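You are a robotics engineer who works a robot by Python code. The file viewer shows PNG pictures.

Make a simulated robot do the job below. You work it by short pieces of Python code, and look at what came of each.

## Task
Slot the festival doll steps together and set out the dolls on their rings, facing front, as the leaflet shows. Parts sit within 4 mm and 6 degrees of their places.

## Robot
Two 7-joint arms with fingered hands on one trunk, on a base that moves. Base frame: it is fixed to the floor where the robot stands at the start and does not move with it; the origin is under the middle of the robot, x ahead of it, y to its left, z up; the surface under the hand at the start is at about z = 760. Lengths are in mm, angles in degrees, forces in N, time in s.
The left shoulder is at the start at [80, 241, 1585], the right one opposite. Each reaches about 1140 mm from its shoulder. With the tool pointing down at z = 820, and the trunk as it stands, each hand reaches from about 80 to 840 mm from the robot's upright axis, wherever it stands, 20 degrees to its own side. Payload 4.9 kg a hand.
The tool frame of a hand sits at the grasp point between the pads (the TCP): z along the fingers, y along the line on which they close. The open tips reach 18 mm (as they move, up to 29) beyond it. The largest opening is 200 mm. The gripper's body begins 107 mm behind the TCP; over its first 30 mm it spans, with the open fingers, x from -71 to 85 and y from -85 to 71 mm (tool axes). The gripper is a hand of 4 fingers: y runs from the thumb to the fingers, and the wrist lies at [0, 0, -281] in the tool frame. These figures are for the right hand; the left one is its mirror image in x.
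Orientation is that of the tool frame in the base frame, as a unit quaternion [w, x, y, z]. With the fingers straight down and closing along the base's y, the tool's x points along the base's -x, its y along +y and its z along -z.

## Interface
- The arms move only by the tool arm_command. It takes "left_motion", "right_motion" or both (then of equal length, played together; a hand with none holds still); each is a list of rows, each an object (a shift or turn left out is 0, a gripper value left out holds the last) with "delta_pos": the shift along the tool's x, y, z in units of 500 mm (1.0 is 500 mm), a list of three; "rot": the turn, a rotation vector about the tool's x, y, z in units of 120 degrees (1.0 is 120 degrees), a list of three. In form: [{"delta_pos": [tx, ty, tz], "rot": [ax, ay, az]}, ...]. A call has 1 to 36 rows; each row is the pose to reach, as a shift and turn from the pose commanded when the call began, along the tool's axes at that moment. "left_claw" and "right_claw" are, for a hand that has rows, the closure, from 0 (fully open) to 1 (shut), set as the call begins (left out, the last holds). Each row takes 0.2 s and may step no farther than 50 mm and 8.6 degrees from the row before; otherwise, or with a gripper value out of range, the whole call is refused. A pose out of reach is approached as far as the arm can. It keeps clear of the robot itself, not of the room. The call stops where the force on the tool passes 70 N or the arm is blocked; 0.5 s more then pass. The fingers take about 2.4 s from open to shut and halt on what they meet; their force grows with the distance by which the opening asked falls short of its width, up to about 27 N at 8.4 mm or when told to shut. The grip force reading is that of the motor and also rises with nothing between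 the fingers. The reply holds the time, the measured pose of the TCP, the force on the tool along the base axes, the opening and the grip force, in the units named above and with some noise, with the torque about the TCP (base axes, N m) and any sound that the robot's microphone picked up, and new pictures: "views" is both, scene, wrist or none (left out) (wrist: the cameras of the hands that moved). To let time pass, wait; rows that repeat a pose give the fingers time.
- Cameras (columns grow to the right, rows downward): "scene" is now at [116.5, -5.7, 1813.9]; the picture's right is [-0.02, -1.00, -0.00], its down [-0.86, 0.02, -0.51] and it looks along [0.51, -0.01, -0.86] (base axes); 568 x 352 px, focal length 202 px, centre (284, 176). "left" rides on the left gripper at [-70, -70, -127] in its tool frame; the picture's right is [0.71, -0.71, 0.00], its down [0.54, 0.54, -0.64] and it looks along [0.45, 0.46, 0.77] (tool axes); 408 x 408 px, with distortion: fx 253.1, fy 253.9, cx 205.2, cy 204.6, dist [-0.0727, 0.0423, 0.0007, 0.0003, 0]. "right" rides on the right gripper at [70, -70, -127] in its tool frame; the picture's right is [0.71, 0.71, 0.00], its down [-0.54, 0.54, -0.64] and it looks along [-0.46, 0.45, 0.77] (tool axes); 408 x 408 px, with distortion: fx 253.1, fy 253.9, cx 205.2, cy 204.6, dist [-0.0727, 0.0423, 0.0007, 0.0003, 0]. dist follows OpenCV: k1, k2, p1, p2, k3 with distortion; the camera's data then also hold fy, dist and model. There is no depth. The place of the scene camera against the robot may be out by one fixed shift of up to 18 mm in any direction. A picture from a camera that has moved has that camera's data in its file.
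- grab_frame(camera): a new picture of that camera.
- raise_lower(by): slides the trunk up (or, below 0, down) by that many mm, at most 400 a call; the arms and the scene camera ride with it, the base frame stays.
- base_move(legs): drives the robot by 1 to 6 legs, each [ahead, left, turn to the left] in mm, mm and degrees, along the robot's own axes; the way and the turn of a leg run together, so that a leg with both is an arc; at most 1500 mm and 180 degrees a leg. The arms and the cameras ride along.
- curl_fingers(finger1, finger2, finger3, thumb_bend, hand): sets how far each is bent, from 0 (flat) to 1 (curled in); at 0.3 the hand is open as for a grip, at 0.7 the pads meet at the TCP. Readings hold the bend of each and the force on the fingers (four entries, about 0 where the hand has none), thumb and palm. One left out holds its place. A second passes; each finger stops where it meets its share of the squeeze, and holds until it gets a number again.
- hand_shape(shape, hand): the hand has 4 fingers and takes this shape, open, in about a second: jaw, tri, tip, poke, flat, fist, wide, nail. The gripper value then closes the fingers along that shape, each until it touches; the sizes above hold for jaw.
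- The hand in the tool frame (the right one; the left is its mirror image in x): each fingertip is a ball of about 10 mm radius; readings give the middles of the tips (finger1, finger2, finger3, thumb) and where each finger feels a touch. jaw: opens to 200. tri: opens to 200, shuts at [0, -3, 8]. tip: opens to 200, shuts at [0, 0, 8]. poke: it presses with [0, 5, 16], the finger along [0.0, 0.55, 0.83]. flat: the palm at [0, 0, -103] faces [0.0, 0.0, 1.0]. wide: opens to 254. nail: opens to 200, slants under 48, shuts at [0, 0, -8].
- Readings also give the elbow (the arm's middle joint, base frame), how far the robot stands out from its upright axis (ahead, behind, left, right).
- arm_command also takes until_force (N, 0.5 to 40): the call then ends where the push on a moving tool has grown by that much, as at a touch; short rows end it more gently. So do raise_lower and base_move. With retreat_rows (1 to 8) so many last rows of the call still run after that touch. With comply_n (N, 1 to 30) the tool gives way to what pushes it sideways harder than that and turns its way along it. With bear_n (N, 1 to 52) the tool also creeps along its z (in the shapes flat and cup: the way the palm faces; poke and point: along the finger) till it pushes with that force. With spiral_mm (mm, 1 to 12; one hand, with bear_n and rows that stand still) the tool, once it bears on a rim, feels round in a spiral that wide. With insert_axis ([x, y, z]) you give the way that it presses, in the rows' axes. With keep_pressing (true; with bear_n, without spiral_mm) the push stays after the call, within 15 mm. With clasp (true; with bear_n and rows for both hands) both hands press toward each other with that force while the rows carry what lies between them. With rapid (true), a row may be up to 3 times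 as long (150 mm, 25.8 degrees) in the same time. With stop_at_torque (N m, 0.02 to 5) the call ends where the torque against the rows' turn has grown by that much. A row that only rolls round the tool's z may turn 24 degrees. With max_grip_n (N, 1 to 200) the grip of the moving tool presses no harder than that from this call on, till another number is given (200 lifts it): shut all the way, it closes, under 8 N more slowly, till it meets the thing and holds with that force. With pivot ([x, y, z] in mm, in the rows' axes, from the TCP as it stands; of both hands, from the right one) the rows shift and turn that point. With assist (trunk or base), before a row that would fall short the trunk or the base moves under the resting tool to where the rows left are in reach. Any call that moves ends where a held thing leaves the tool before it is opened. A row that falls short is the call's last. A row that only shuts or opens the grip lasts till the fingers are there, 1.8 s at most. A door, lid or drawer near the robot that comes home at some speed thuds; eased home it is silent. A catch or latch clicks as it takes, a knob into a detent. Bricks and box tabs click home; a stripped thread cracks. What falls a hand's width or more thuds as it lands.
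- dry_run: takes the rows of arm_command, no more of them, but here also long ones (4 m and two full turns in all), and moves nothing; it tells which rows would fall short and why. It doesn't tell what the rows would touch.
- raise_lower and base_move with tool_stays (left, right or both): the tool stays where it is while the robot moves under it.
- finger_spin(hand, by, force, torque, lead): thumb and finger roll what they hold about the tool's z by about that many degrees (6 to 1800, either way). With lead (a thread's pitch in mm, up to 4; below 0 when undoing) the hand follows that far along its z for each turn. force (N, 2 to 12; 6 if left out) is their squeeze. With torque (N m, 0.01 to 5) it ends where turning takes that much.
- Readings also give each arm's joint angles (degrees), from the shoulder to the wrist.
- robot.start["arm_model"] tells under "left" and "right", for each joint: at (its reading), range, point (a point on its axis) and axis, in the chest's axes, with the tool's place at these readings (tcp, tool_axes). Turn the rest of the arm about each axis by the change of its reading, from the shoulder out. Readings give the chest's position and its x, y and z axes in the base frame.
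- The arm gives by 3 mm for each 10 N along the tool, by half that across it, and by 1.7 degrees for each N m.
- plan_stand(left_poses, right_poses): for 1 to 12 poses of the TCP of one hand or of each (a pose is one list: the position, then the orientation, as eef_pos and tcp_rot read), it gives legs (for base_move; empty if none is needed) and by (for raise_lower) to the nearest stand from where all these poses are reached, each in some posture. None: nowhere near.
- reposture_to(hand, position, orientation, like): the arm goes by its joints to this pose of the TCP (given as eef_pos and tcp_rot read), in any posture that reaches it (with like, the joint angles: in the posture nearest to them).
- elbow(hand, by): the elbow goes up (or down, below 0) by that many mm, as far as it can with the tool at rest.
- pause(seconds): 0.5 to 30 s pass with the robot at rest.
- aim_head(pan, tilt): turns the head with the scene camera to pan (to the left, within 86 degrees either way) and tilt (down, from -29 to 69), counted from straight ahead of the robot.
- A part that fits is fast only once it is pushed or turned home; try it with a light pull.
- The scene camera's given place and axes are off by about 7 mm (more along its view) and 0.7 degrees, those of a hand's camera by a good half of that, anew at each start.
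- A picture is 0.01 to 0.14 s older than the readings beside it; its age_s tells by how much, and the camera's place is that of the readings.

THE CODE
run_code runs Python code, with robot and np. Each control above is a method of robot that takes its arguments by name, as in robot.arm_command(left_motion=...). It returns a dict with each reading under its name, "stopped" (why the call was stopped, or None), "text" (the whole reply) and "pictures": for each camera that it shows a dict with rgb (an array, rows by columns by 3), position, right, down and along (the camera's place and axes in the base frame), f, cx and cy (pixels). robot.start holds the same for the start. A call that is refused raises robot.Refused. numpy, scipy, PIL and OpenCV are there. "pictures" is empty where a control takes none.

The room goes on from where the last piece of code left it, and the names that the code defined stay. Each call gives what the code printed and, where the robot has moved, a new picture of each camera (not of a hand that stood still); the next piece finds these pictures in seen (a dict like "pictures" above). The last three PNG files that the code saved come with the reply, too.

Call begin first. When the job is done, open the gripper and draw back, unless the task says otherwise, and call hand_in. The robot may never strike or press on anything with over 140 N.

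Request:
begin()

```text
The code runs in /workdir/runs/start0.
time_s: 0.0
left_eef_pos: [572.8, 128.4, 1007.7]
left_tcp_rot: [0.0, 0.0, 1.0, 0.0]
left_force: [0.2, 0.5, 0.3]
left_ft_torque: [0.03, 0.01, -0.02]
left_gripper_width: 200.1
left_finger_force: 0.2
left_shape: jaw
left_bend: [0.3, 0.3, 0.3, 0.3]
left_finger forces: [0.1, 0.1, 0.1, 0.0, 0.0, 0.0]
left_fingertips: [[-110.2, -0.5, 8.3], [0.1, 109.9, 7.8], [109.1, 0.3, 7.9], [0.1, -110.0, 8.8]]
left_joint angles: [1.9, 9.4, -16.4, 106.5, 3.0, -115.3, 105.6]
left_elbow: [195.3, 232.2, 1148.3]
right_eef_pos: [500.2, -746.2, 1053.7]
right_tcp_rot: [-0.001, 0.0, 1.0, 0.001]
right_force: [0.2, -0.4, 0.8]
right_ft_torque: [0.0, 0.01, 0.0]
right_gripper_width: 199.8
right_finger_force: 0.1
right_shape: jaw
right_bend: [0.3, 0.3, 0.3, 0.3]
right_finger forces: [0.1, 0.0, 0.0, 0.0, 0.0, 0.1]
right_fingertips: [[108.5, -0.5, 8.2], [0.6, 109.7, 8.3], [-109.0, -0.2, 8.0], [0.4, -109.7, 8.3]]
right_joint angles: [81.2, 37.1, -48.4, 83.5, 28.3, -107.8, -119.8]
right_elbow: [154.4, -522.3, 1244.3]
trunk travel left (down, up): [-603.0, 237.0]
robot x, y, heading: [-2.8, 3.0, 0.1]
stands out: [694.0, 300.0, 318.0, 866.0]
chest position: [6.1, -3.6, 1585.2]
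chest axes: [[1.0, 0.0, -0.0031], [0.0, 1.0, 0.0022], [0.0031, -0.0022, 1.0]]
head pan, tilt: [-1.3, 59.3]
at 0 s; pictures: scene, right, left
```

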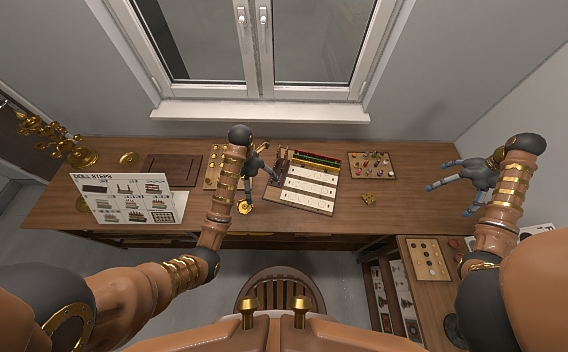

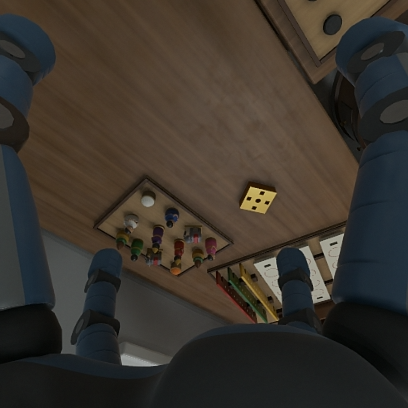

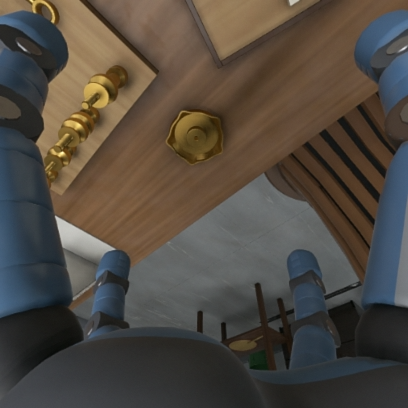

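```python
from PIL import Image
import cv2, json
print(robot.start.keys())
P=robot.start['pictures']
for k,v in P.items():
    print(k,{a:b for a,b in v.items() if a!='rgb'})
im=Image.fromarray(P['scene']['rgb'])
im.crop((40,110,420,250)).resize((1520,560),Image.LANCZOS).save('a.png')
print(robot.start['arm_model'])
print([m for m in dir(robot) if not m.startswith('_')])
```

```text
dict_keys(['stopped', 'text', 'time_s', 'left_eef_pos', 'left_tcp_rot', 'left_force', 'left_ft_torque', 'left_gripper_width', 'left_finger_force', 'left_shape', 'left_bend', 'left_finger forces', 'left_fingertips', 'left_joint angles', 'left_elbow', 'right_eef_pos', 'right_tcp_rot', 'right_force', 'right_ft_torque', 'right_gripper_width', 'right_finger_force', 'right_shape', 'right_bend', 'right_finger forces', 'right_fingertips', 'right_joint angles', 'right_elbow', 'trunk travel left (down, up)', 'robot x, y, heading', 'stands out', 'chest position', 'chest axes', 'head pan, tilt', 'pictures', 'arm_model'])
scene {'position': array([ 116.5,   -5.7, 1813.9]), 'right': array([-0.0221, -0.9998, -0.0021]), 'down': array([-0.861 ,  0.0201, -0.5083]), 'along': array([ 0.5082, -0.0094, -0.8612]), 'f': 202.3, 'cx': 284.0, 'cy': 176.0, 'age_s': 0.032}
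right {'position': array([ 430.3, -815.8, 1180.4]), 'right': array([-7.062e-01,  7.080e-01,  5.000e-04]), 'down': array([0.5427, 0.5408, 0.6426]), 'along': array([ 0.4547,  0.4541, -0.7662]), 'f': 253.1, 'cx': 205.2, 'cy': 204.6, 'fy': 253.9, 'dist': array([-0.0727,  0.0423,  0.0007,  0.0003,  0.    ]), 'model': 'radial', 'age_s': 0.034}
left {'position': array([ 642.2,   56.8, 1133.1]), 'right': array([-0.7069, -0.7073, -0.0022]), 'down': array([-0.5419,  0.5396,  0.6443]), 'along': array([-0.4546,  0.4566, -0.7647]), 'f': 253.1, 'cx': 205.2, 'cy': 204.6, 'fy': 253.9, 'dist': array([-0.0727,  0.0423,  0.0007,  0.0003,  0.    ]), 'model': 'radial', 'age_s': 0.054}
{'left': {'at': [1.93, 9.4, -16.41, 106.47, 2.96, -115.28, 105.55], 'range': [[-107.0, 107.0], [-66.0, 124.0], [-147.0, 147.0], [2.0, 147.0], [-164.0, 164.0], [-115.0, 115.0], [-172.0, 172.0]], 'point': [[74.7, 244.6, 110.2], [75.1, 244.4, -0.2], [97.4, 244.8, -132.4], [189.0, 235.5, -434.5], [321.5, 200.9, -414.5], [565.3, 133.3, -292.9], [565.7, 133.0, -362.9]], 'axis': [[-0.0031, 0.0022, 1.0], [0.0336, -0.9994, 0.0023], [-0.1663, -0.0033, 0.9861], [-0.2462, -0.9682, -0.0448], [-0.8685, 0.2409, -0.4332], [-0.2681, -0.9634, 0.0018], [-0.0061, 0.0036, 1.0]], 'slides': [False, False, False, False, False, False, False], 'tcp': [567.0, 132.3, -573.6], 'tool_axes': [[-1.0, 0.0, -0.0061], [0.0, 1.0, -0.0036], [0.0061, -0.0036, -1.0]]}, 'right': {'at': [81.17, 37.05, -48.39, 83.53, 28.26, -107.78, -119.82], 'range': [[-107.0, 107.0], [-66.0, 124.0], [-147.0, 147.0], [2.0, 147.0], [-164.0, 164.0], [-115.0, 115.0], [-172.0, 172.0]], 'point': [[74.7, -237.2, 111.2], [75.1, -237.5, 0.9], [87.8, -317.6, -106.0], [151.5, -521.4, -338.6], [260.5, -606.5, -332.1], [491.9, -739.2, -244.8], [492.3, -739.4, -314.8]], 'axis': [[0.0031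, -0.0022, -1.0], [-0.9881, -0.1536, -0.0027], [0.095, -0.5971, -0.7965], [-0.5659, -0.6907, 0.4503], [0.8245, -0.4726, 0.3112], [-0.4974, -0.8675, 0.0003], [0.0052, -0.0034, -1.0]], 'slides': [False, False, False, False, False, False, False], 'tcp': [493.4, -740.1, -525.5], 'tool_axes': [[-1.0, 0.0002, -0.0052], [0.0002, 1.0, -0.0034], [0.0052, -0.0034, -1.0]]}}
['Refused', 'start']
at 0 s; pictures: a.png
```

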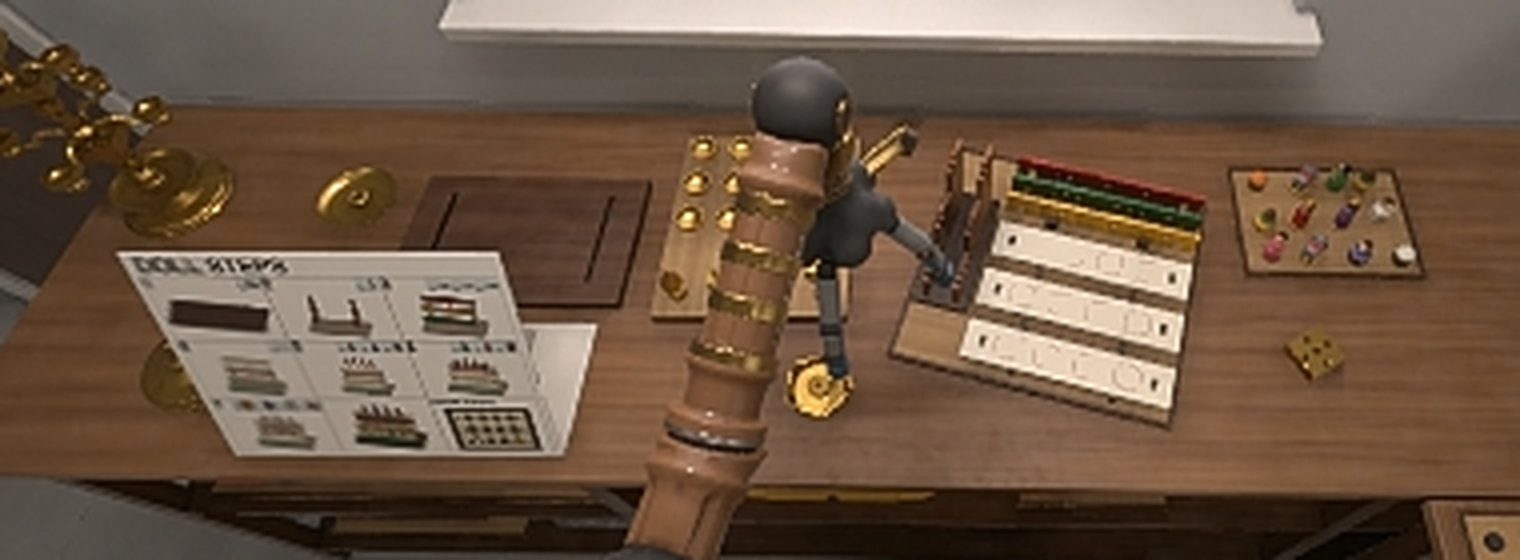

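```python
from scipy.spatial.transform import Rotation as Rot, Slerp
import time, pickle
np.set_printoptions(precision=1,suppress=True,linewidth=160)
S={'last':robot.start}
def q2R(q): return Rot.from_quat([q[1],q[2],q[3],q[0]]).as_matrix()
def R2q(R):
    x,y,z,w=Rot.from_matrix(R).as_quat(); return [float(w),float(x),float(y),float(z)]
def ray(c,u,v):
    if 'dist' in c and c['dist'] is not None:
        K=np.array([[c['f'],0,c['cx']],[0,c.get('fy',c['f']),c['cy']],[0,0,1.]])
        x,y=cv2.undistortPoints(np.array([[[u,v]]],float),K,np.array(c['dist'],float))[0,0]
    else:
        x,y=(u-c['cx'])/c['f'],(v-c['cy'])/c['f']
    d=x*np.array(c['right'])+y*np.array(c['down'])+np.array(c['along'])
    return np.array(c['position'],float),d/np.linalg.norm(d)
def onz(c,u,v,z):
    o,d=ray(c,u,v); return o+d*(z-o[2])/d[2]
def proj(c,P):
    P=np.atleast_2d(np.array(P,float))-np.array(c['position'])
    X=P@np.array(c['right']);Y=P@np.array(c['down']);Z=P@np.array(c['along'])
    x=X/Z;y=Y/Z
    if 'dist' in c and c['dist'] is not None:
        k1,k2,p1,p2,k3=c['dist'];r2=x*x+y*y;g=1+k1*r2+k2*r2*r2+k3*r2**3
        x,y=x*g+2*p1*x*y+p2*(r2+2*x*x),y*g+p1*(r2+2*y*y)+2*p2*x*y
    return np.stack([c['cx']+c['f']*x,c['cy']+c.get('fy',c['f'])*y],1)
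def tri(obs):
    A=np.zeros((3,3));b=np.zeros(3);rs=[]
    for c,u,v in obs:
        o,d=ray(c,u,v);M=np.eye(3)-np.outer(d,d);A+=M;b+=M@o;rs.append((o,M))
    p=np.linalg.solve(A,b)
    return p,[round(float(np.linalg.norm(M@(p-o))),1) for o,M in rs]
c=P['scene']
def sp(x,y): return (40+x/4-0.5+0.125,110+y/4-0.5+0.125)
for n,(x,y) in dict(leafBL=(240,455),leafBR=(560,455),leafback=(597,325),baseFR=(622,305),baseBR=(652,180),baseBL=(430,177),trayFL=(890,355),trayFR=(1172,428),trayBL=(958,150),trayBR=(1208,200),dollFL=(1248,275),dollFR=(1426,277),dollBL=(1228,168),dollBR=(1393,170),dice=(1312,355),dish=(820,388),edge=(800,487),back=(1000,120)).items():
    print(n,onz(c,*sp(x,y),760))
for n,(x,y) in dict(leafTL=(118,252),leafTR=(498,252)).items():
    for z in (900,950,1000): print(n,onz(c,*sp(x,y),z))
print(robot.start['text'][:300])
```

```text
leafBL [468.5 970.9 760. ]
leafBR [458.7 544.5 760. ]
leafback [651.1 537.  760. ]
baseFR [683.1 507.3 760. ]
baseBR [910.9 504.7 760. ]
baseBL [925.5 865.6 760. ]
trayFL [593.8 110.3 760. ]
trayFR [ 477.3 -274.3  760. ]
trayBL [960.6  10.1 760. ]
trayBR [ 850.6 -385.6  760. ]
dollFL [ 712.4 -422.7  760. ]
dollFR [ 702.7 -688.3  760. ]
dollBL [ 913.  -428.7  760. ]
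dollBR [ 902.7 -695.5  760. ]
dice [ 580.  -488.3  760. ]
dish [546.  205.9 760. ]
edge [408.9 221.3 760. ]
back [1023.3  -61.6  760. ]
leafTL [ 703.2 1125.   900. ]
leafTL [ 671.1 1063.1  950. ]
leafTL [ 639.  1001.2 1000. ]
leafTR [691.4 619.7 900. ]
leafTR [660.  585.5 950. ]
leafTR [ 628.5  551.3 1000. ]
time_s: 0.0
left_eef_pos: [572.8, 128.4, 1007.7]
left_tcp_rot: [0.0, 0.0, 1.0, 0.0]
left_force: [0.2, 0.5, 0.3]
left_ft_torque: [0.03, 0.01, -0.02]
left_gripper_width: 200.1
left_finger_force: 0.2
left_shape: jaw
left_bend: [0.3, 0.3, 0.3, 0.3]
left_finger forces: [0.1, 0.1, 0.1, 0.0, 0.0, 0.0]
left
at 0 s; pictures: none, as the robot has not moved
```

```python
import os
PICS={}
def keep(r,name=None):
    S['last']=r
    if name and r.get('pictures'):
        for k,v in r['pictures'].items(): PICS[name+'_'+k]=v
    return r
def show(c,fn,box=None,s=3,gain=1.0):
    a=c['rgb'] if isinstance(c,dict) else c
    im=Image.fromarray(np.clip(a.astype(float)*gain,0,255).astype(np.uint8))
    if box: im=im.crop(box)
    im=im.resize((int(im.width*s),int(im.height*s)),Image.BICUBIC); im.save(fn); return im
r=keep(robot.aim_head(pan=60,tilt=55),'hl'); show(r['pictures']['scene'],'a.png',s=2)
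r=keep(robot.aim_head(pan=-60,tilt=55),'hr'); show(r['pictures']['scene'],'b.png',s=2)
r=keep(robot.aim_head(pan=0,tilt=60),'h0')
print(r['text'])
```

```text
time_s: 5.8
left_eef_pos: [572.9, 128.3, 1008.1]
left_tcp_rot: [-0.001, 0.0, 1.0, 0.0]
left_force: [-0.9, 0.0, 0.4]
left_ft_torque: [0.0, 0.0, 0.01]
left_gripper_width: 200.1
left_finger_force: 0.0
left_shape: jaw
left_bend: [0.3, 0.3, 0.3, 0.3]
left_finger forces: [0.0, 0.0, 0.0, 0.0, 0.0, 0.0]
left_fingertips: [[-110.2, -0.5, 8.3], [0.1, 109.9, 7.8], [109.1, 0.3, 7.9], [0.1, -110.0, 8.8]]
left_joint angles: [1.9, 9.5, -16.4, 106.4, 2.9, -115.4, 105.6]
left_elbow: [195.3, 232.2, 1148.3]
right_eef_pos: [500.3, -746.4, 1053.8]
right_tcp_rot: [-0.001, 0.0, 1.0, 0.001]
right_force: [-0.1, 0.0, 0.8]
right_ft_torque: [-0.01, -0.01, 0.01]
right_gripper_width: 199.8
right_finger_force: 0.0
right_shape: jaw
right_bend: [0.3, 0.3, 0.3, 0.3]
right_finger forces: [0.1, 0.1, 0.1, 0.1, 0.0, 0.0]
right_fingertips: [[108.5, -0.5, 8.2], [0.6, 109.7, 8.3], [-109.0, -0.2, 8.0], [0.4, -109.7, 8.3]]
right_joint angles: [81.1, 37.1, -48.4, 83.4, 28.3, -107.8, -119.8]
right_elbow: [156.9, -523.4, 1244.4]
trunk travel left (down, up): [-603.0, 237.0]
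robot x, y, heading: [-2.8, 3.0, 0.1]
stands out: [694.0, 300.0, 318.0, 866.0]
chest position: [6.1, -3.6, 1585.2]
chest axes: [[1.0, 0.0, -0.0031], [0.0, 1.0, 0.0022], [0.0031, -0.0022, 1.0]]
head pan, tilt: [-0.1, 60.0]
at 6 s; pictures: scene, a.png, b.png
```

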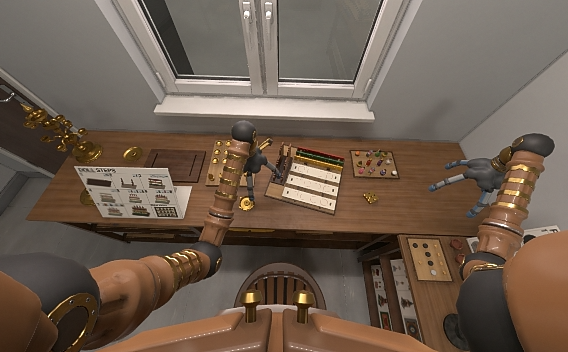

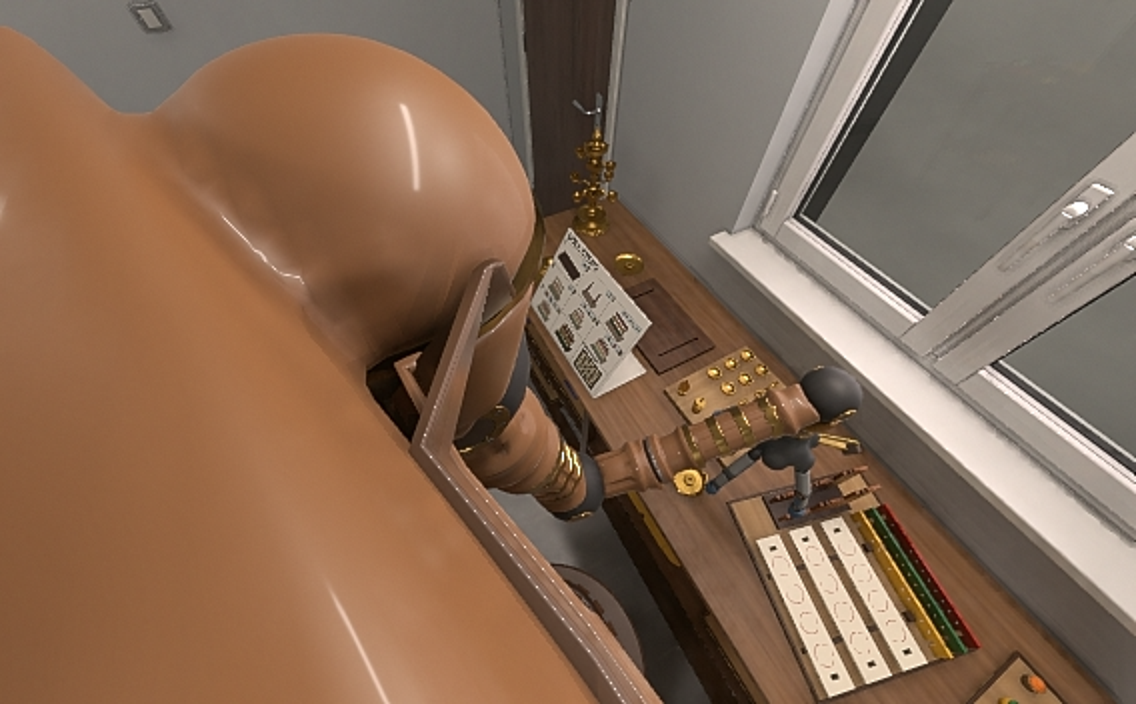

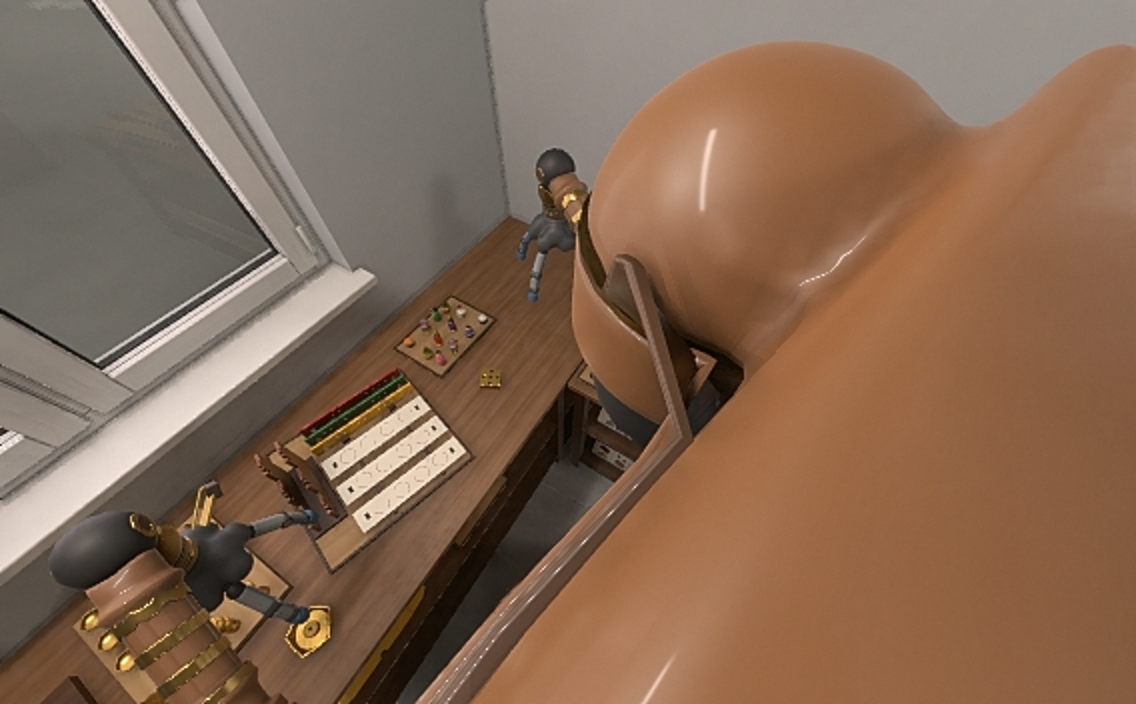

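```python
CMD={}
def meas(h,r=None):
    r=r or S['last']; return np.array(r[h+'_eef_pos'],float),q2R(r[h+'_tcp_rot'])
def sync(h=None):
    for k in ([h] if h else ['left','right']): CMD[k]=meas(k)
sync()
def mkrows(h,poses):
    p0,R0=CMD[h]
    return [{'delta_pos':[float(x) for x in R0.T@(np.array(p)-p0)/500],'rot':[float(x) for x in np.degrees(Rot.from_matrix(R0.T@R).as_rotvec())/120]} for p,R in poses]
def path(p0,R0,p1,R1,step=40,astep=7,ease=True):
    p1=np.array(p1,float)
    rv=Rot.from_matrix(R0.T@R1).as_rotvec()
    n=max(np.linalg.norm(p1-p0)/step,np.degrees(np.linalg.norm(rv))/astep)
    if ease and n>2:
        m=int(np.ceil(n+1.2)); w=np.ones(m); w[0]=w[-1]=0.4; ts=np.cumsum(w)/w.sum()
    else:
        m=max(1,int(np.ceil(n))); ts=np.arange(1,m+1)/m
    return [(p0+(p1-p0)*t,R0@Rot.from_rotvec(rv*t).as_matrix()) for t in ts]
def st(h,r=None):
    r=r or S['last']
    p,R=meas(h,r); pc,Rc=CMD[h]
    return f"{h} t={r['time_s']} p={p} err={p-pc} aerr={np.degrees(Rot.from_matrix(R@Rc.T).as_rotvec())} F={r[h+'_force']} T={r[h+'_ft_torque']} w={r[h+'_gripper_width']} ff={r[h+'_finger_force']} stop={r['stopped']}"
def run(h,poses,claw=None,views=None,name=None,quiet=False,**kw):
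    r=None
    for i in range(0,len(poses),36):
        ch=poses[i:i+36]; a={h+'_motion':mkrows(h,ch)}
        if claw is not None: a[h+'_claw']=float(claw)
        if i+36>=len(poses) and (views or name): a['views']=views or 'wrist'
        r=keep(robot.arm_command(**a,**kw),name)
        CMD[h]=(np.array(ch[-1][0],float),ch[-1][1])
        if r['stopped'] or 'bear_n' in kw or 'comply_n' in kw:
            if not quiet or r['stopped']: print(st(h))
            sync(h)
            if r['stopped']: return r
            continue
        e=np.linalg.norm(meas(h)[0]-CMD[h][0])
        if e>5: print('!! large error',e,r['text'][:200])
    if not quiet: print(st(h))
    return r
def move(h,p=None,R=None,step=40,astep=7,hold=0,**kw):
    p0,R0=CMD[h]
    p=p0 if p is None else np.array(p,float); R=R0 if R is None else R
    ps=path(p0,R0,p,R,step,astep); ps+= [ps[-1]]*hold
    return run(h,ps,**kw)
def rel(h,d,**kw): return move(h,CMD[h][0]+np.array(d,float),**kw)
def dry(h,poses):
    r=robot.dry_run(**{h+'_motion':mkrows(h,poses)}); return r['text']
RD=np.array([[-1.,0,0],[0,1,0],[0,0,-1]])
def Rz(a): return Rot.from_euler('z',a,degrees=True).as_matrix()
def Ry(a): return Rot.from_euler('y',a,degrees=True).as_matrix()
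def Rx(a): return Rot.from_euler('x',a,degrees=True).as_matrix()
def down(yaw): return Rz(yaw)@RD
CAMT={}
for h in ('left','right'):
    c=P[h]; p,R=meas(h,robot.start)
    CAMT[h]=(R.T@(c['position']-p),R.T@np.stack([c['right'],c['down'],c['along']],1))
    print(h,CAMT[h][0]); print(np.round(CAMT[h][1],3).tolist())
def campose(h,pos,along,up=(0,0,1),roll=0):
    a=np.array(along,float);a/=np.linalg.norm(a);rt=np.cross(a,np.array(up,float));rt/=np.linalg.norm(rt);dn=np.cross(a,rt)
    Rc=np.stack([rt,dn,a],1)@Rz(roll); U,_,Vt=np.linalg.svd(Rc@CAMT[h][1].T); R=U@Vt
    return np.array(pos,float)-R@CAMT[h][0],R
r=keep(robot.raise_lower(by=150)); sync(); print(r['text'])
```

```text
left [ -69.4  -71.6 -125.4]
[[0.707, 0.542, 0.455], [-0.707, 0.54, 0.457], [0.002, -0.644, 0.765]]
right [  70.2  -69.3 -126.7]
[[0.706, -0.541, -0.456], [0.708, 0.542, 0.453], [0.002, -0.643, 0.766]]
time_s: 8.2
left_eef_pos: [573.5, 127.4, 1157.5]
left_tcp_rot: [-0.001, 0.0, 1.0, 0.0]
left_force: [0.3, -0.1, -0.6]
left_ft_torque: [0.02, -0.02, 0.0]
left_gripper_width: 200.1
left_finger_force: 0.1
left_shape: jaw
left_bend: [0.3, 0.3, 0.3, 0.3]
left_finger forces: [0.0, 0.1, 0.0, 0.0, 0.0, 0.0]
left_fingertips: [[-110.2, -0.5, 8.3], [0.1, 109.9, 7.8], [109.1, 0.3, 7.9], [0.1, -110.0, 8.8]]
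left_joint angles: [2.2, 9.5, -16.8, 106.5, 3.0, -115.5, 105.7]
left_elbow: [192.2, 233.4, 1298.6]
right_eef_pos: [500.1, -744.6, 1202.0]
right_tcp_rot: [-0.001, 0.0, 1.0, 0.001]
right_force: [1.2, -1.6, 0.5]
right_ft_torque: [0.01, 0.0, -0.01]
right_gripper_width: 199.8
right_finger_force: 0.1
right_shape: jaw
right_bend: [0.3, 0.3, 0.3, 0.3]
right_finger forces: [0.1, 0.0, 0.0, 0.1, 0.1, 0.0]
right_fingertips: [[108.5, -0.5, 8.2], [0.6, 109.7, 8.3], [-109.0, -0.2, 8.0], [0.4, -109.7, 8.3]]
right_joint angles: [81.1, 37.1, -48.3, 83.5, 28.2, -107.9, -119.9]
right_elbow: [156.8, -524.6, 1395.0]
trunk travel left (down, up): [-753.0, 87.0]
robot x, y, heading: [-2.8, 3.0, 0.1]
stands out: [694.0, 300.0, 318.0, 866.0]
chest position: [5.9, -4.4, 1733.2]
chest axes: [[1.0, 0.0, -0.0031], [0.0, 1.0, 0.0022], [0.0031, -0.0022, 1.0]]
head pan, tilt: [-0.1, 60.0]
at 8 s; pictures: scene, right, left
```

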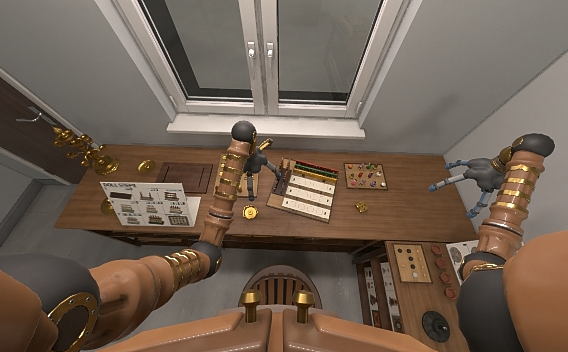

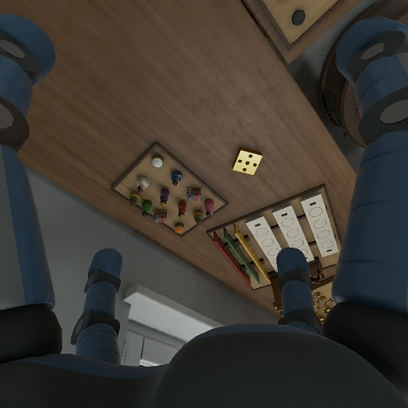

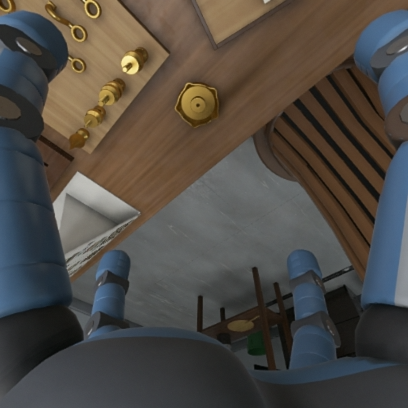

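```python
r=keep(robot.base_move(legs=[[0,450,0]]),'b1'); sync(); print(r['robot x, y, heading'],r['stopped'],meas('left')[0])
LN=np.array([-0.855,0,0.518]); LC=np.array([541,757,890.])
p,R=campose('left',LC+340*LN,-LN,up=(0,0,-1))
print(p,np.round(R,2).tolist())
p0,R0=CMD['left']
print(dry('left',[(np.array([430,700,1160.]),down(-135)),(p,R)]))
```

```text
[-2.7, 452.3, 0.7] None [ 568.7  591.1 1158. ]
[384.9 755.7 979.2] [[0.67, 0.67, 0.32], [0.71, -0.71, 0.0], [0.23, 0.22, -0.95]]
left hand would fall short: row 2 (row 2: joint 1, 3 at its end (1 is at the shoulder); short by 13.0 mm and 1.0 degrees; another posture of the arm reaches the last pose; with assist the robot looks for a place from which the rows are in reach)
left fingertips at the last pose, as now bent (base frame): [[314.0, 677.0, 947.0], [461.0, 677.0, 997.0], [461.0, 832.0, 998.0], [314.0, 833.0, 948.0]]
at 11 s; pictures: scene, right, left
```

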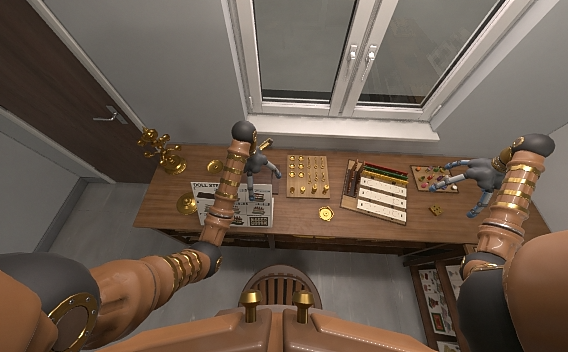

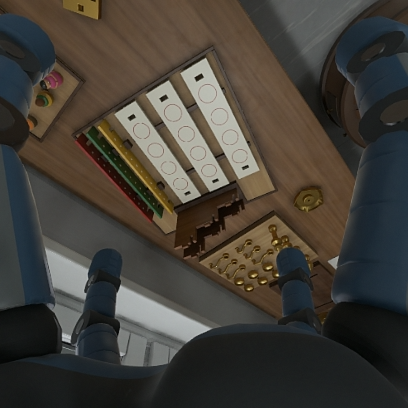

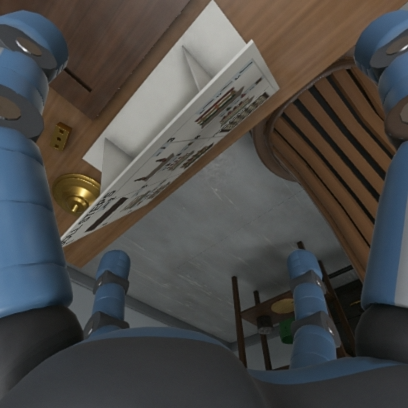

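```python
move('left',[400,750,1160],down(-135))
move('left',[p[0],p[1],p[2]+150],R)
print(S['last']['left_joint angles'],S['last']['left_elbow'])
r=keep(robot.raise_lower(by=-150)); sync()
r=keep(robot.grab_frame(camera='left'),'leaf0')
print(meas('left'))
im=show(r['pictures']['left'],'a.png',s=3); im.rotate(180).save('a.png')
```

```text
left t=16.3 p=[ 399.6  748.8 1162.5] err=[-0.4 -1.2  2.5] aerr=[ 0.4  0.  -0.2] F=[-0.7, 0.3, 0.8] T=[0.02, 0.0, -0.01] w=200.1 ff=0.0 stop=None
left t=17.6 p=[ 383.8  755.9 1129.8] err=[-1.1  0.2  0.6] aerr=[0.5 0.  0.1] F=[0.6, 0.3, 0.6] T=[-0.02, 0.0, 0.01] w=200.1 ff=0.0 stop=None
[95.4, 63.3, -142.2, 135.3, 16.6, -70.8, 17.3] [60.1, 1082.0, 1503.1]
Traceback (most recent call last):
  File "code6", line 7, in <module>
    print(meas('left'))
          ~~~~^^^^^^^^
  File "code4", line 4, in meas
    r=r or S['last']; return np.array(r[h+'_eef_pos'],float),q2R(r[h+'_tcp_rot'])
                                      ~^^^^^^^^^^^^^^
KeyError: 'left_eef_pos'
at 20 s; pictures: scene, right, left
```

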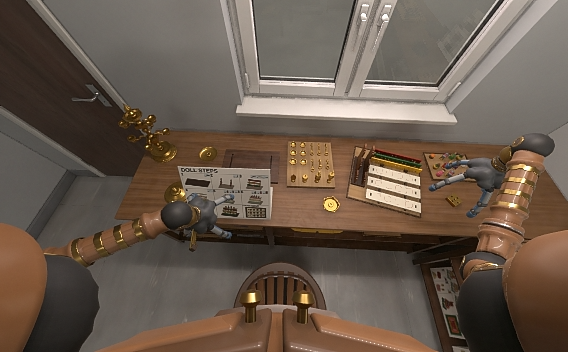

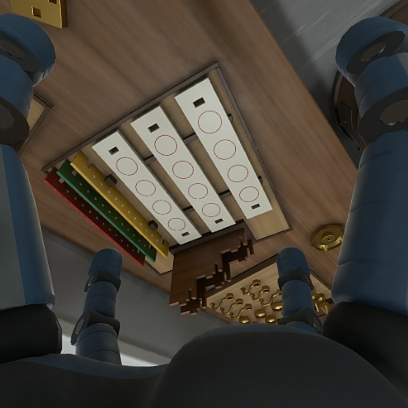

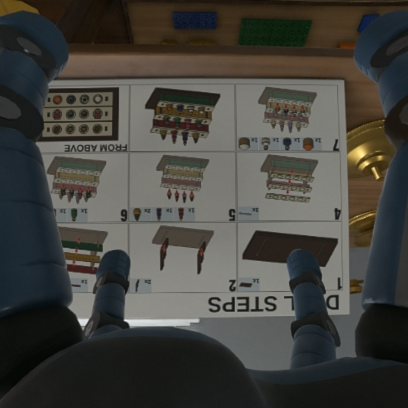

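```python
def keep(r,name=None):
    if 'left_eef_pos' in r and 'right_eef_pos' in r: S['last']=r
    else:
        d=dict(S['last']); d.update(r); S['last']=d
    if name and r.get('pictures'):
        for k,v in r['pictures'].items(): PICS[name+'_'+k]=v
    return r
print(r.keys(), r['text'])
r=keep(robot.pause(seconds=0.5)); sync(); print(r['text'])
c=PICS['leaf0_left']
im=show(c,'a.png',box=(30,60,370,330),s=4,gain=1.5); im.rotate(180).save('a.png')
```

```text
dict_keys(['stopped', 'text', 'taken', 'pictures']) taken
time_s: 20.6
left_eef_pos: [384.3, 756.3, 980.0]
left_tcp_rot: [0.058, 0.912, 0.377, 0.152]
left_force: [-0.4, 0.7, 0.7]
left_mean force: [-0.68, -0.23, 0.33]
left_ft_torque: [-0.02, 0.0, 0.01]
left_gripper_width: 200.1
left_finger_force: 0.1
left_shape: jaw
left_bend: [0.3, 0.3, 0.3, 0.3]
left_finger forces: [0.0, 0.0, 0.0, 0.0, 0.0, 0.0]
left_fingertips: [[-110.2, -0.5, 8.3], [0.1, 109.9, 7.8], [109.1, 0.3, 7.9], [0.1, -110.0, 8.8]]
left_joint angles: [95.4, 63.3, -142.2, 135.2, 16.7, -70.7, 17.3]
left_elbow: [59.5, 1082.5, 1357.5]
right_eef_pos: [505.8, -284.4, 1053.4]
right_tcp_rot: [-0.002, -0.006, 1.0, 0.001]
right_force: [0.2, -0.3, 0.1]
right_mean force: [-0.26, 0.1, -0.2]
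right_ft_torque: [0.01, -0.01, -0.03]
right_gripper_width: 199.8
right_finger_force: 0.0
right_shape: jaw
right_bend: [0.3, 0.3, 0.3, 0.3]
right_finger forces: [0.0, 0.0, 0.0, 0.1, 0.1, 0.1]
right_fingertips: [[108.5, -0.5, 8.2], [0.6, 109.7, 8.3], [-109.0, -0.2, 8.0], [0.4, -109.7, 8.3]]
right_joint angles: [80.8, 37.3, -48.2, 83.0, 28.3, -107.7, -119.9]
right_elbow: [160.5, -70.5, 1247.7]
trunk travel left (down, up): [-602.0, 238.0]
robot x, y, heading: [-2.7, 452.2, 0.7]
stands out: [620.0, 300.0, 713.0, 865.0]
chest position: [2.2, 452.4, 1585.0]
chest axes: [[0.9999, 0.0119, -0.0023], [-0.0119, 0.9999, 0.0007], [0.0023, -0.0007, 1.0]]
head pan, tilt: [-0.1, 60.0]
at 21 s; pictures: scene, a.png
```

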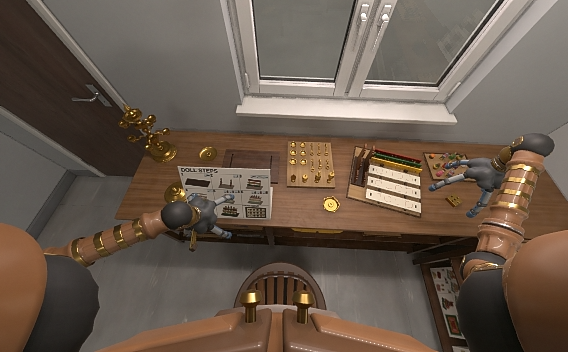

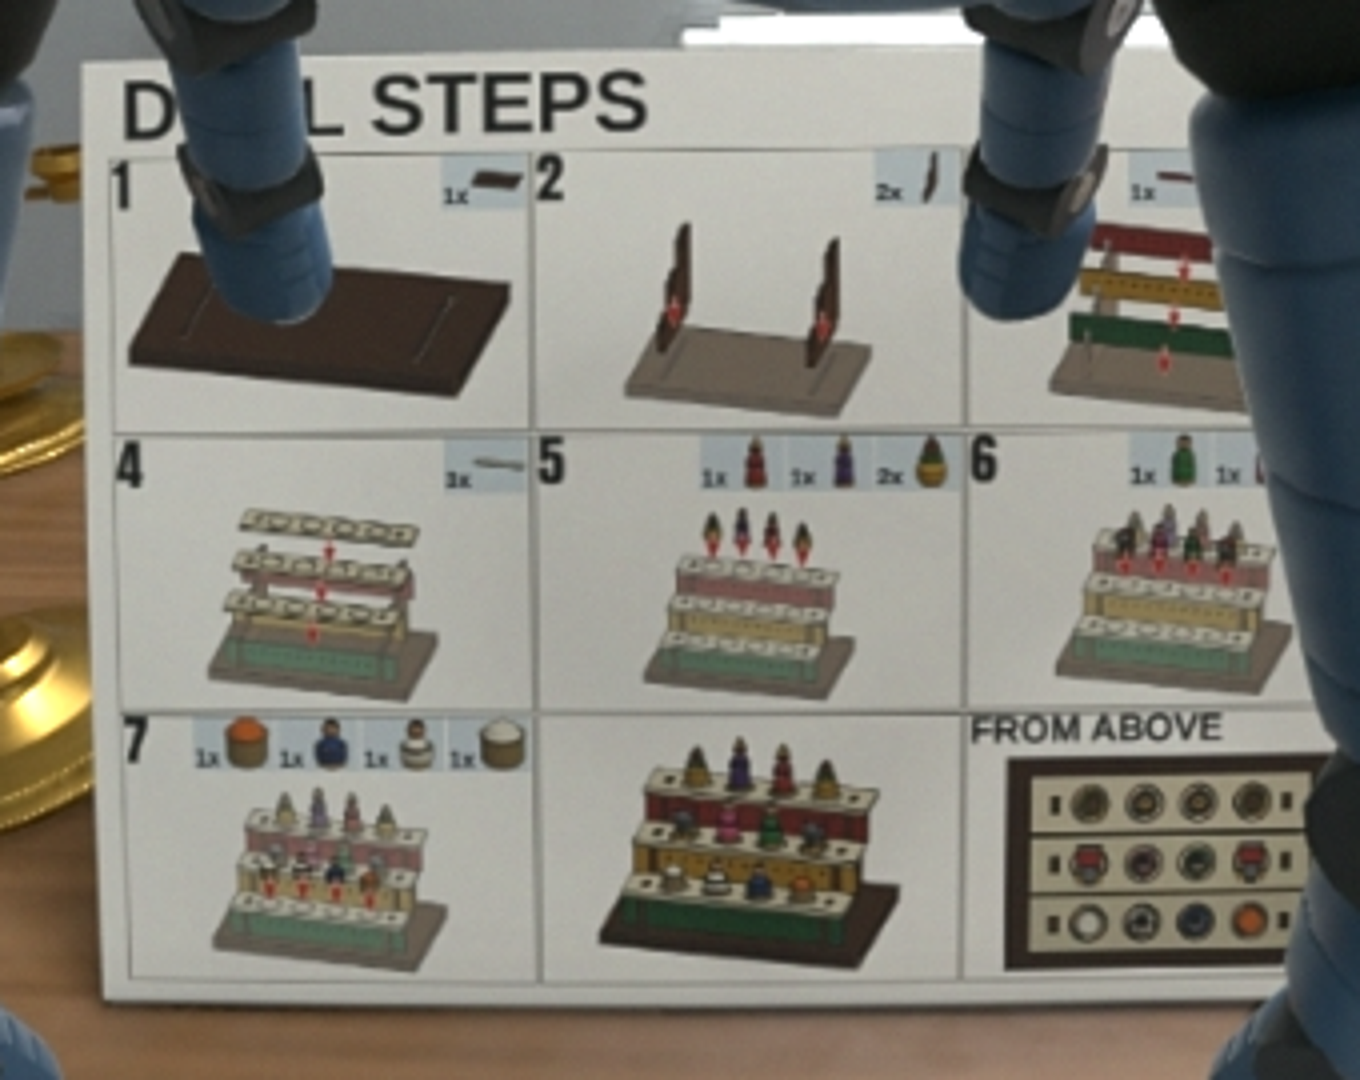

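```python
rel('left',[0,-130,0],hold=1,name='leaf1')
c=PICS['leaf1_left']
im=show(c,'a.png',box=(30,60,370,330),s=4,gain=1.5); im.rotate(180).save('a.png')
```

```text
left t=22.1 p=[385.4 625.4 980.6] err=[ 1.1 -0.9  0.6] aerr=[0.1 0.  0. ] F=[0.4, 0.1, 0.4] T=[0.01, 0.03, 0.0] w=200.1 ff=0.0 stop=None
at 22 s; pictures: scene, left, a.png
```

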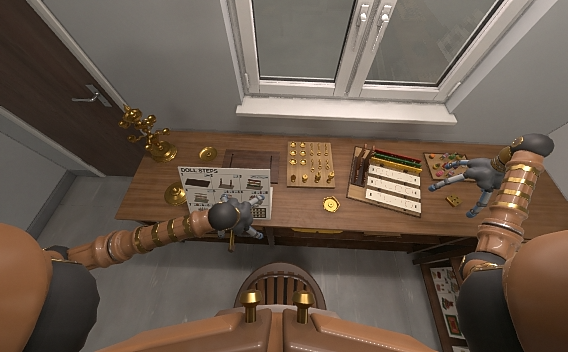

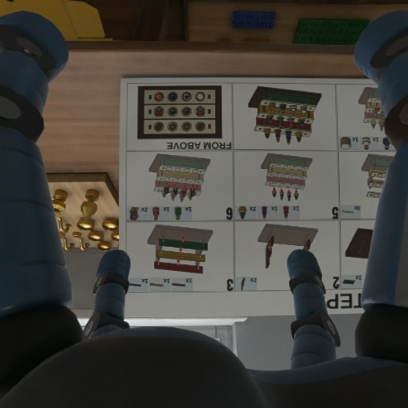

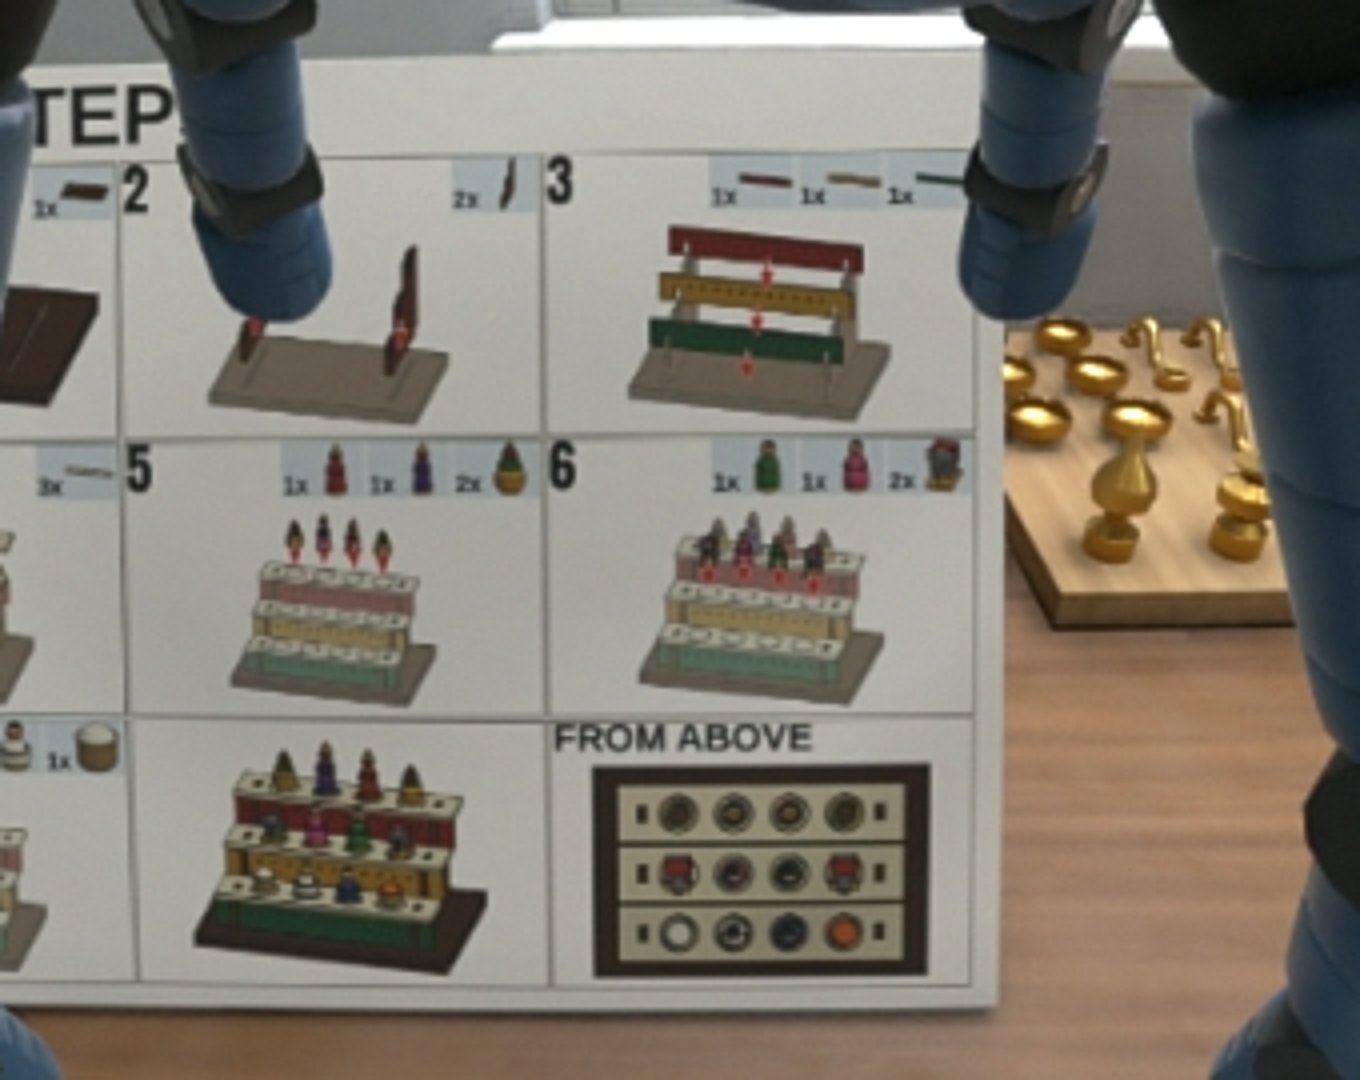

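```python
def up(x,y): return (30+(1360-x)/4-0.5,60+(1080-y)/4-0.5)
a,b=PICS['leaf0_left'],PICS['leaf1_left']
pts=[]
for (x0,y0),(x1,y1) in [((532,151),(119,161)),((534,432),(123,437)),((536,713),(130,717)),((540,980),(139,981)),((965,429),(545,434)),((964,709),(548,716)),((962,977),(552,985)),((963,145),(542,154))]:
    p,e=tri([(a,*up(x0,y0)),(b,*up(x1,y1))]); print(p,e); pts.append(p)
pts=np.array(pts); LC0=pts.mean(0); n=np.linalg.svd(pts-LC0)[2][2]; n*=np.sign(n[2]); print(LC0,np.round(n,3).tolist(),(pts-LC0)@n)
def onplane(c,u,v,p0,n):
    o,d=ray(c,u,v); return o+d*((p0-o)@n)/(d@n)
print(onplane(a,*up(82,62),LC0,n),onplane(a,*up(103,1000),LC0,n),onplane(b,*up(997,1005),LC0,n))
LN=n
```

```text
[573.3 794.5 997.3] [0.8, 0.8]
[529.8 794.4 921.5] [1.1, 1.1]
[485.8 794.8 844.2] [0.6, 0.6]
[442.  794.7 769.5] [0.7, 0.7]
[528.6 659.6 921.9] [0.9, 0.9]
[484.6 659.7 845.8] [0.8, 0.8]
[440.5 659.6 771.5] [0.7, 0.7]
[571.7 659.8 998. ] [0.0, 0.0]
[507.  727.1 883.7] [-0.866, 0.013, 0.5] [ 0.3  0.1 -0.5  0.1 -0.5 -0.4  0.6  0.2]
[ 590.9  939.8 1023.3] [438.6 939.5 759.7] [436.1 517.9 766.3]
at 22 s; pictures: none, as the robot has not moved
```

```python
r=keep(robot.base_move(legs=[[-150,0,0]])); sync(); print(r['robot x, y, heading'])
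LU=np.cross(LN,[0,-1,0]); LU/=np.linalg.norm(LU); LU*=np.sign(LU[2]); LR=np.cross(LU,LN); print(LU,LR)
def rectify(c,p0,ex,ey,w,h,s):
    xs=(np.arange(int(w*s))+0.5)/s-w/2; ys=(np.arange(int(h*s))+0.5)/s-h/2
    X,Y=np.meshgrid(xs,ys); Q=np.array(p0,float)+X.reshape(-1,1)*np.array(ex,float)+Y.reshape(-1,1)*np.array(ey,float)
    uv=proj(c,Q).astype(np.float32).reshape(X.shape+(2,))
    return cv2.remap(np.ascontiguousarray(c['rgb']),uv[...,0],uv[...,1],cv2.INTER_CUBIC)
def panel(i,j): # row, col
    return np.array([507,727,883.7])+LU*(1-i)*87.5+LR*(j-1)*135
def leafpose(i,j,t=28):
    al=-LN*np.cos(np.radians(t))+LU*np.sin(np.radians(t))
    p,R=campose('left',np.zeros(3),al,up=-LU)
    tips=np.array(S['last']['left_fingertips'])@R.T+p
    d=(-(tips@LN)).max()+10+25
    cam=panel(i,j)+LN*d-LU*d*np.tan(np.radians(t-17))
    return cam+p,R,d
p,R,d=leafpose(2,1); print(p,d,R[:,2])
print(dry('left',[(p+LN*80,R),(p,R)]))
```

```text
[-154.6, 453.1, 0.4]
[0.5 0.  0.9] [-0. -1.  0.]
[427.9 726.5 865. ] 202.64649427578286 [ 0.7 -0.  -0.7]
left hand would fall short: row 1 (row 1: joint 3 at its end (1 is at the shoulder); short by 86.0 mm and 14.0 degrees; another posture of the arm reaches the last pose; with assist the robot looks for a place from which the rows are in reach)
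left fingertips at the last pose, as now bent (base frame): [[382.0, 649.0, 803.0], [486.0, 648.0, 919.0], [488.0, 804.0, 918.0], [384.0, 804.0, 803.0]]
at 24 s; pictures: scene, right, left
```

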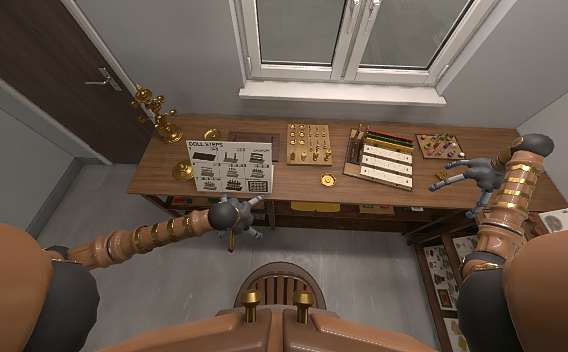

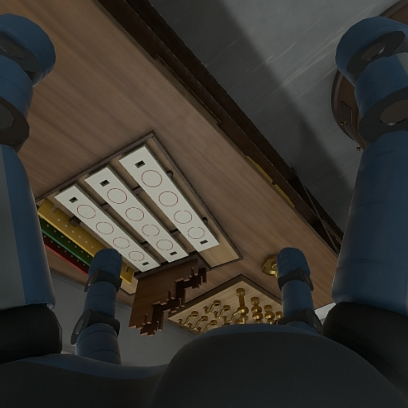

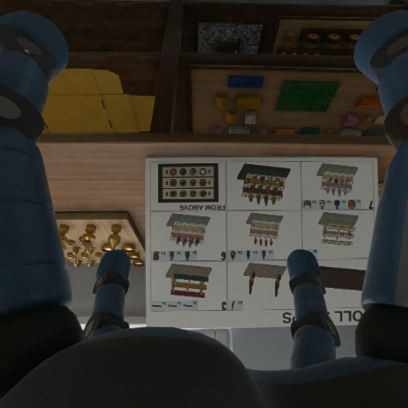

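```python
AM=robot.start['arm_model']
def chest(r=None):
    r=r or S['last']; return np.array(r['chest position'],float),np.array(r['chest axes'],float).T
def fk(h,q,ch=None,full=False):
    m=AM[h]; R=np.eye(3); t=np.zeros(3); pts=[];axs=[]
    for i in range(7):
        a=np.array(m['axis'][i]);a=a/np.linalg.norm(a);pt=np.array(m['point'][i])
        pts.append(R@pt+t);axs.append(R@a)
        Ri=Rot.from_rotvec(a*np.radians(q[i]-m['at'][i])).as_matrix()
        t=t+R@(pt-Ri@pt);R=R@Ri
    cp,cR=ch or chest()
    p=cp+cR@(R@np.array(m['tcp'])+t); Rt=cR@R@np.array(m['tool_axes']).T
    if full: return p,Rt,np.array(pts)@cR.T+cp,np.array(axs)@cR.T
    return p,Rt
for h in ('left','right'):
    p_,R_=fk(h,S['last'][h+'_joint angles']); pm,Rm=meas(h); print(h,p_-pm,np.degrees(Rot.from_matrix(R_@Rm.T).as_rotvec()))
def ik(h,p,R,q0,ch=None,it=120,cen=0.05):
    rg=np.array(AM[h]['range']);q=np.array(q0,float);mid=rg.mean(1);half=(rg[:,1]-rg[:,0])/2
    for k in range(it):
        pp,RR,pts,axs=fk(h,q,ch,True)
        e=np.r_[p-pp,300*Rot.from_matrix(R@RR.T).as_rotvec()]
        J=np.r_[np.cross(axs,pp-pts).T,300*axs.T]*np.pi/180
        Ji=J.T@np.linalg.inv(J@J.T+0.05*np.eye(6))
        g=-((q-mid)/half)**5*half*(cen if k<it-15 else 0)
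        dq=Ji@e+(np.eye(7)-Ji@J)@g
        dq*=min(1,15/(np.abs(dq).max()+1e-9)); q=np.clip(q+dq,rg[:,0],rg[:,1])
    pp,RR,pts,axs=fk(h,q,ch,True)
    return q,np.linalg.norm(p-pp)+np.degrees(np.linalg.norm(Rot.from_matrix(R@RR.T).as_rotvec())),np.minimum(q-rg[:,0],rg[:,1]-q).min(),pts[3]
print(S['last']['left_joint angles'])
print(ik('left',p,R,S['last']['left_joint angles']))
print(ik('left',p,R,[0,10,0,100,0,-60,0]))
print(ik('left',np.array([330,700,1000.]),R,[0,10,0,100,0,-60,0]))
print(dry('left',[(np.array([350,700,960.]),R),(p,R)]))
```

```text
left [-2.3  2.8  2.8] [-0.  -0.3  0. ]
right [-3.7  2.1  3.1] [-0.1 -0.3 -0. ]
[82.0, 49.7, -141.7, 134.9, 10.2, -86.3, 26.5]
(array([  81. ,   48.9, -140.5,  101.1,  -23.3,  -46.1,   42.9]), np.float64(3.9585809184620485e-13), np.float64(6.506456827358562), array([  -5.7, 1004.3, 1267.1]))
(array([ -1.5, -18.8,   4.9, 101.1,   7.7, -34.8, -52.9]), np.float64(2.89013494706617e-13), np.float64(45.91543506372926), array([-182.9,  700.7, 1148.8]))
(array([ -2.2, -34. ,   1.9, 129.2,   1.7, -47.5, -45.6]), np.float64(3.9094924379069203e-13), np.float64(17.831274851187516), array([-293. ,  702.9, 1191. ]))
left hand would fall short: row 1 (row 1: joint 3 at its end (1 is at the shoulder); short by 46.0 mm and 9.0 degrees; another posture of the arm reaches the last pose; with assist the robot looks for a place from which the rows are in reach)
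left fingertips at the last pose, as now bent (base frame): [[382.0, 649.0, 803.0], [486.0, 648.0, 919.0], [488.0, 804.0, 918.0], [384.0, 804.0, 803.0]]
at 24 s; pictures: scene
```

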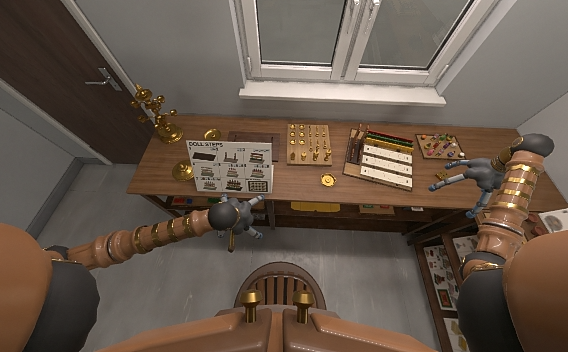

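```python
def repost(h,p,R,like=None):
    kw={} if like is None else {'like':[float(x) for x in like]}
    r=keep(robot.reposture_to(hand=h,position=[float(x) for x in p],orientation=R2q(R),**kw)); CMD[h]=(np.array(p,float),R)
    print(st(h),r[h+'_joint angles']); 
    if r['stopped']: sync(h)
    return r
pp=np.array([230,700,1000.]); Rn=CMD['left'][1]
q,e,m,el=ik('left',pp,Rn,[0,10,0,100,0,-60,0]); print(q,e,m,el)
repost('left',pp,Rn,q)
print(dry('left',[(np.array([350,700,960.]),R),(p,R)]))
```

```text
[ -0.8 -29.9   0.5 137.9  -0.2 -89.5 -45.4] 1.725434538087352e-13 9.06911449617678 [-264.8  696.7 1176.9]
left t=31.8 p=[ 231.3  700.6 1000.3] err=[1.3 0.6 0.3] aerr=[ 0.   0.3 -0. ] F=[0.1, 0.0, 0.0] T=[-0.03, -0.01, -0.02] w=200.1 ff=0.2 stop=None [-0.8, -30.3, 1.3, 138.3, 0.6, -89.5, -45.8]
every row is in reach
left fingertips at the last pose, as now bent (base frame): [[381.0, 649.0, 802.0], [485.0, 648.0, 918.0], [487.0, 804.0, 917.0], [382.0, 804.0, 802.0]]
at 32 s; pictures: scene, left
```

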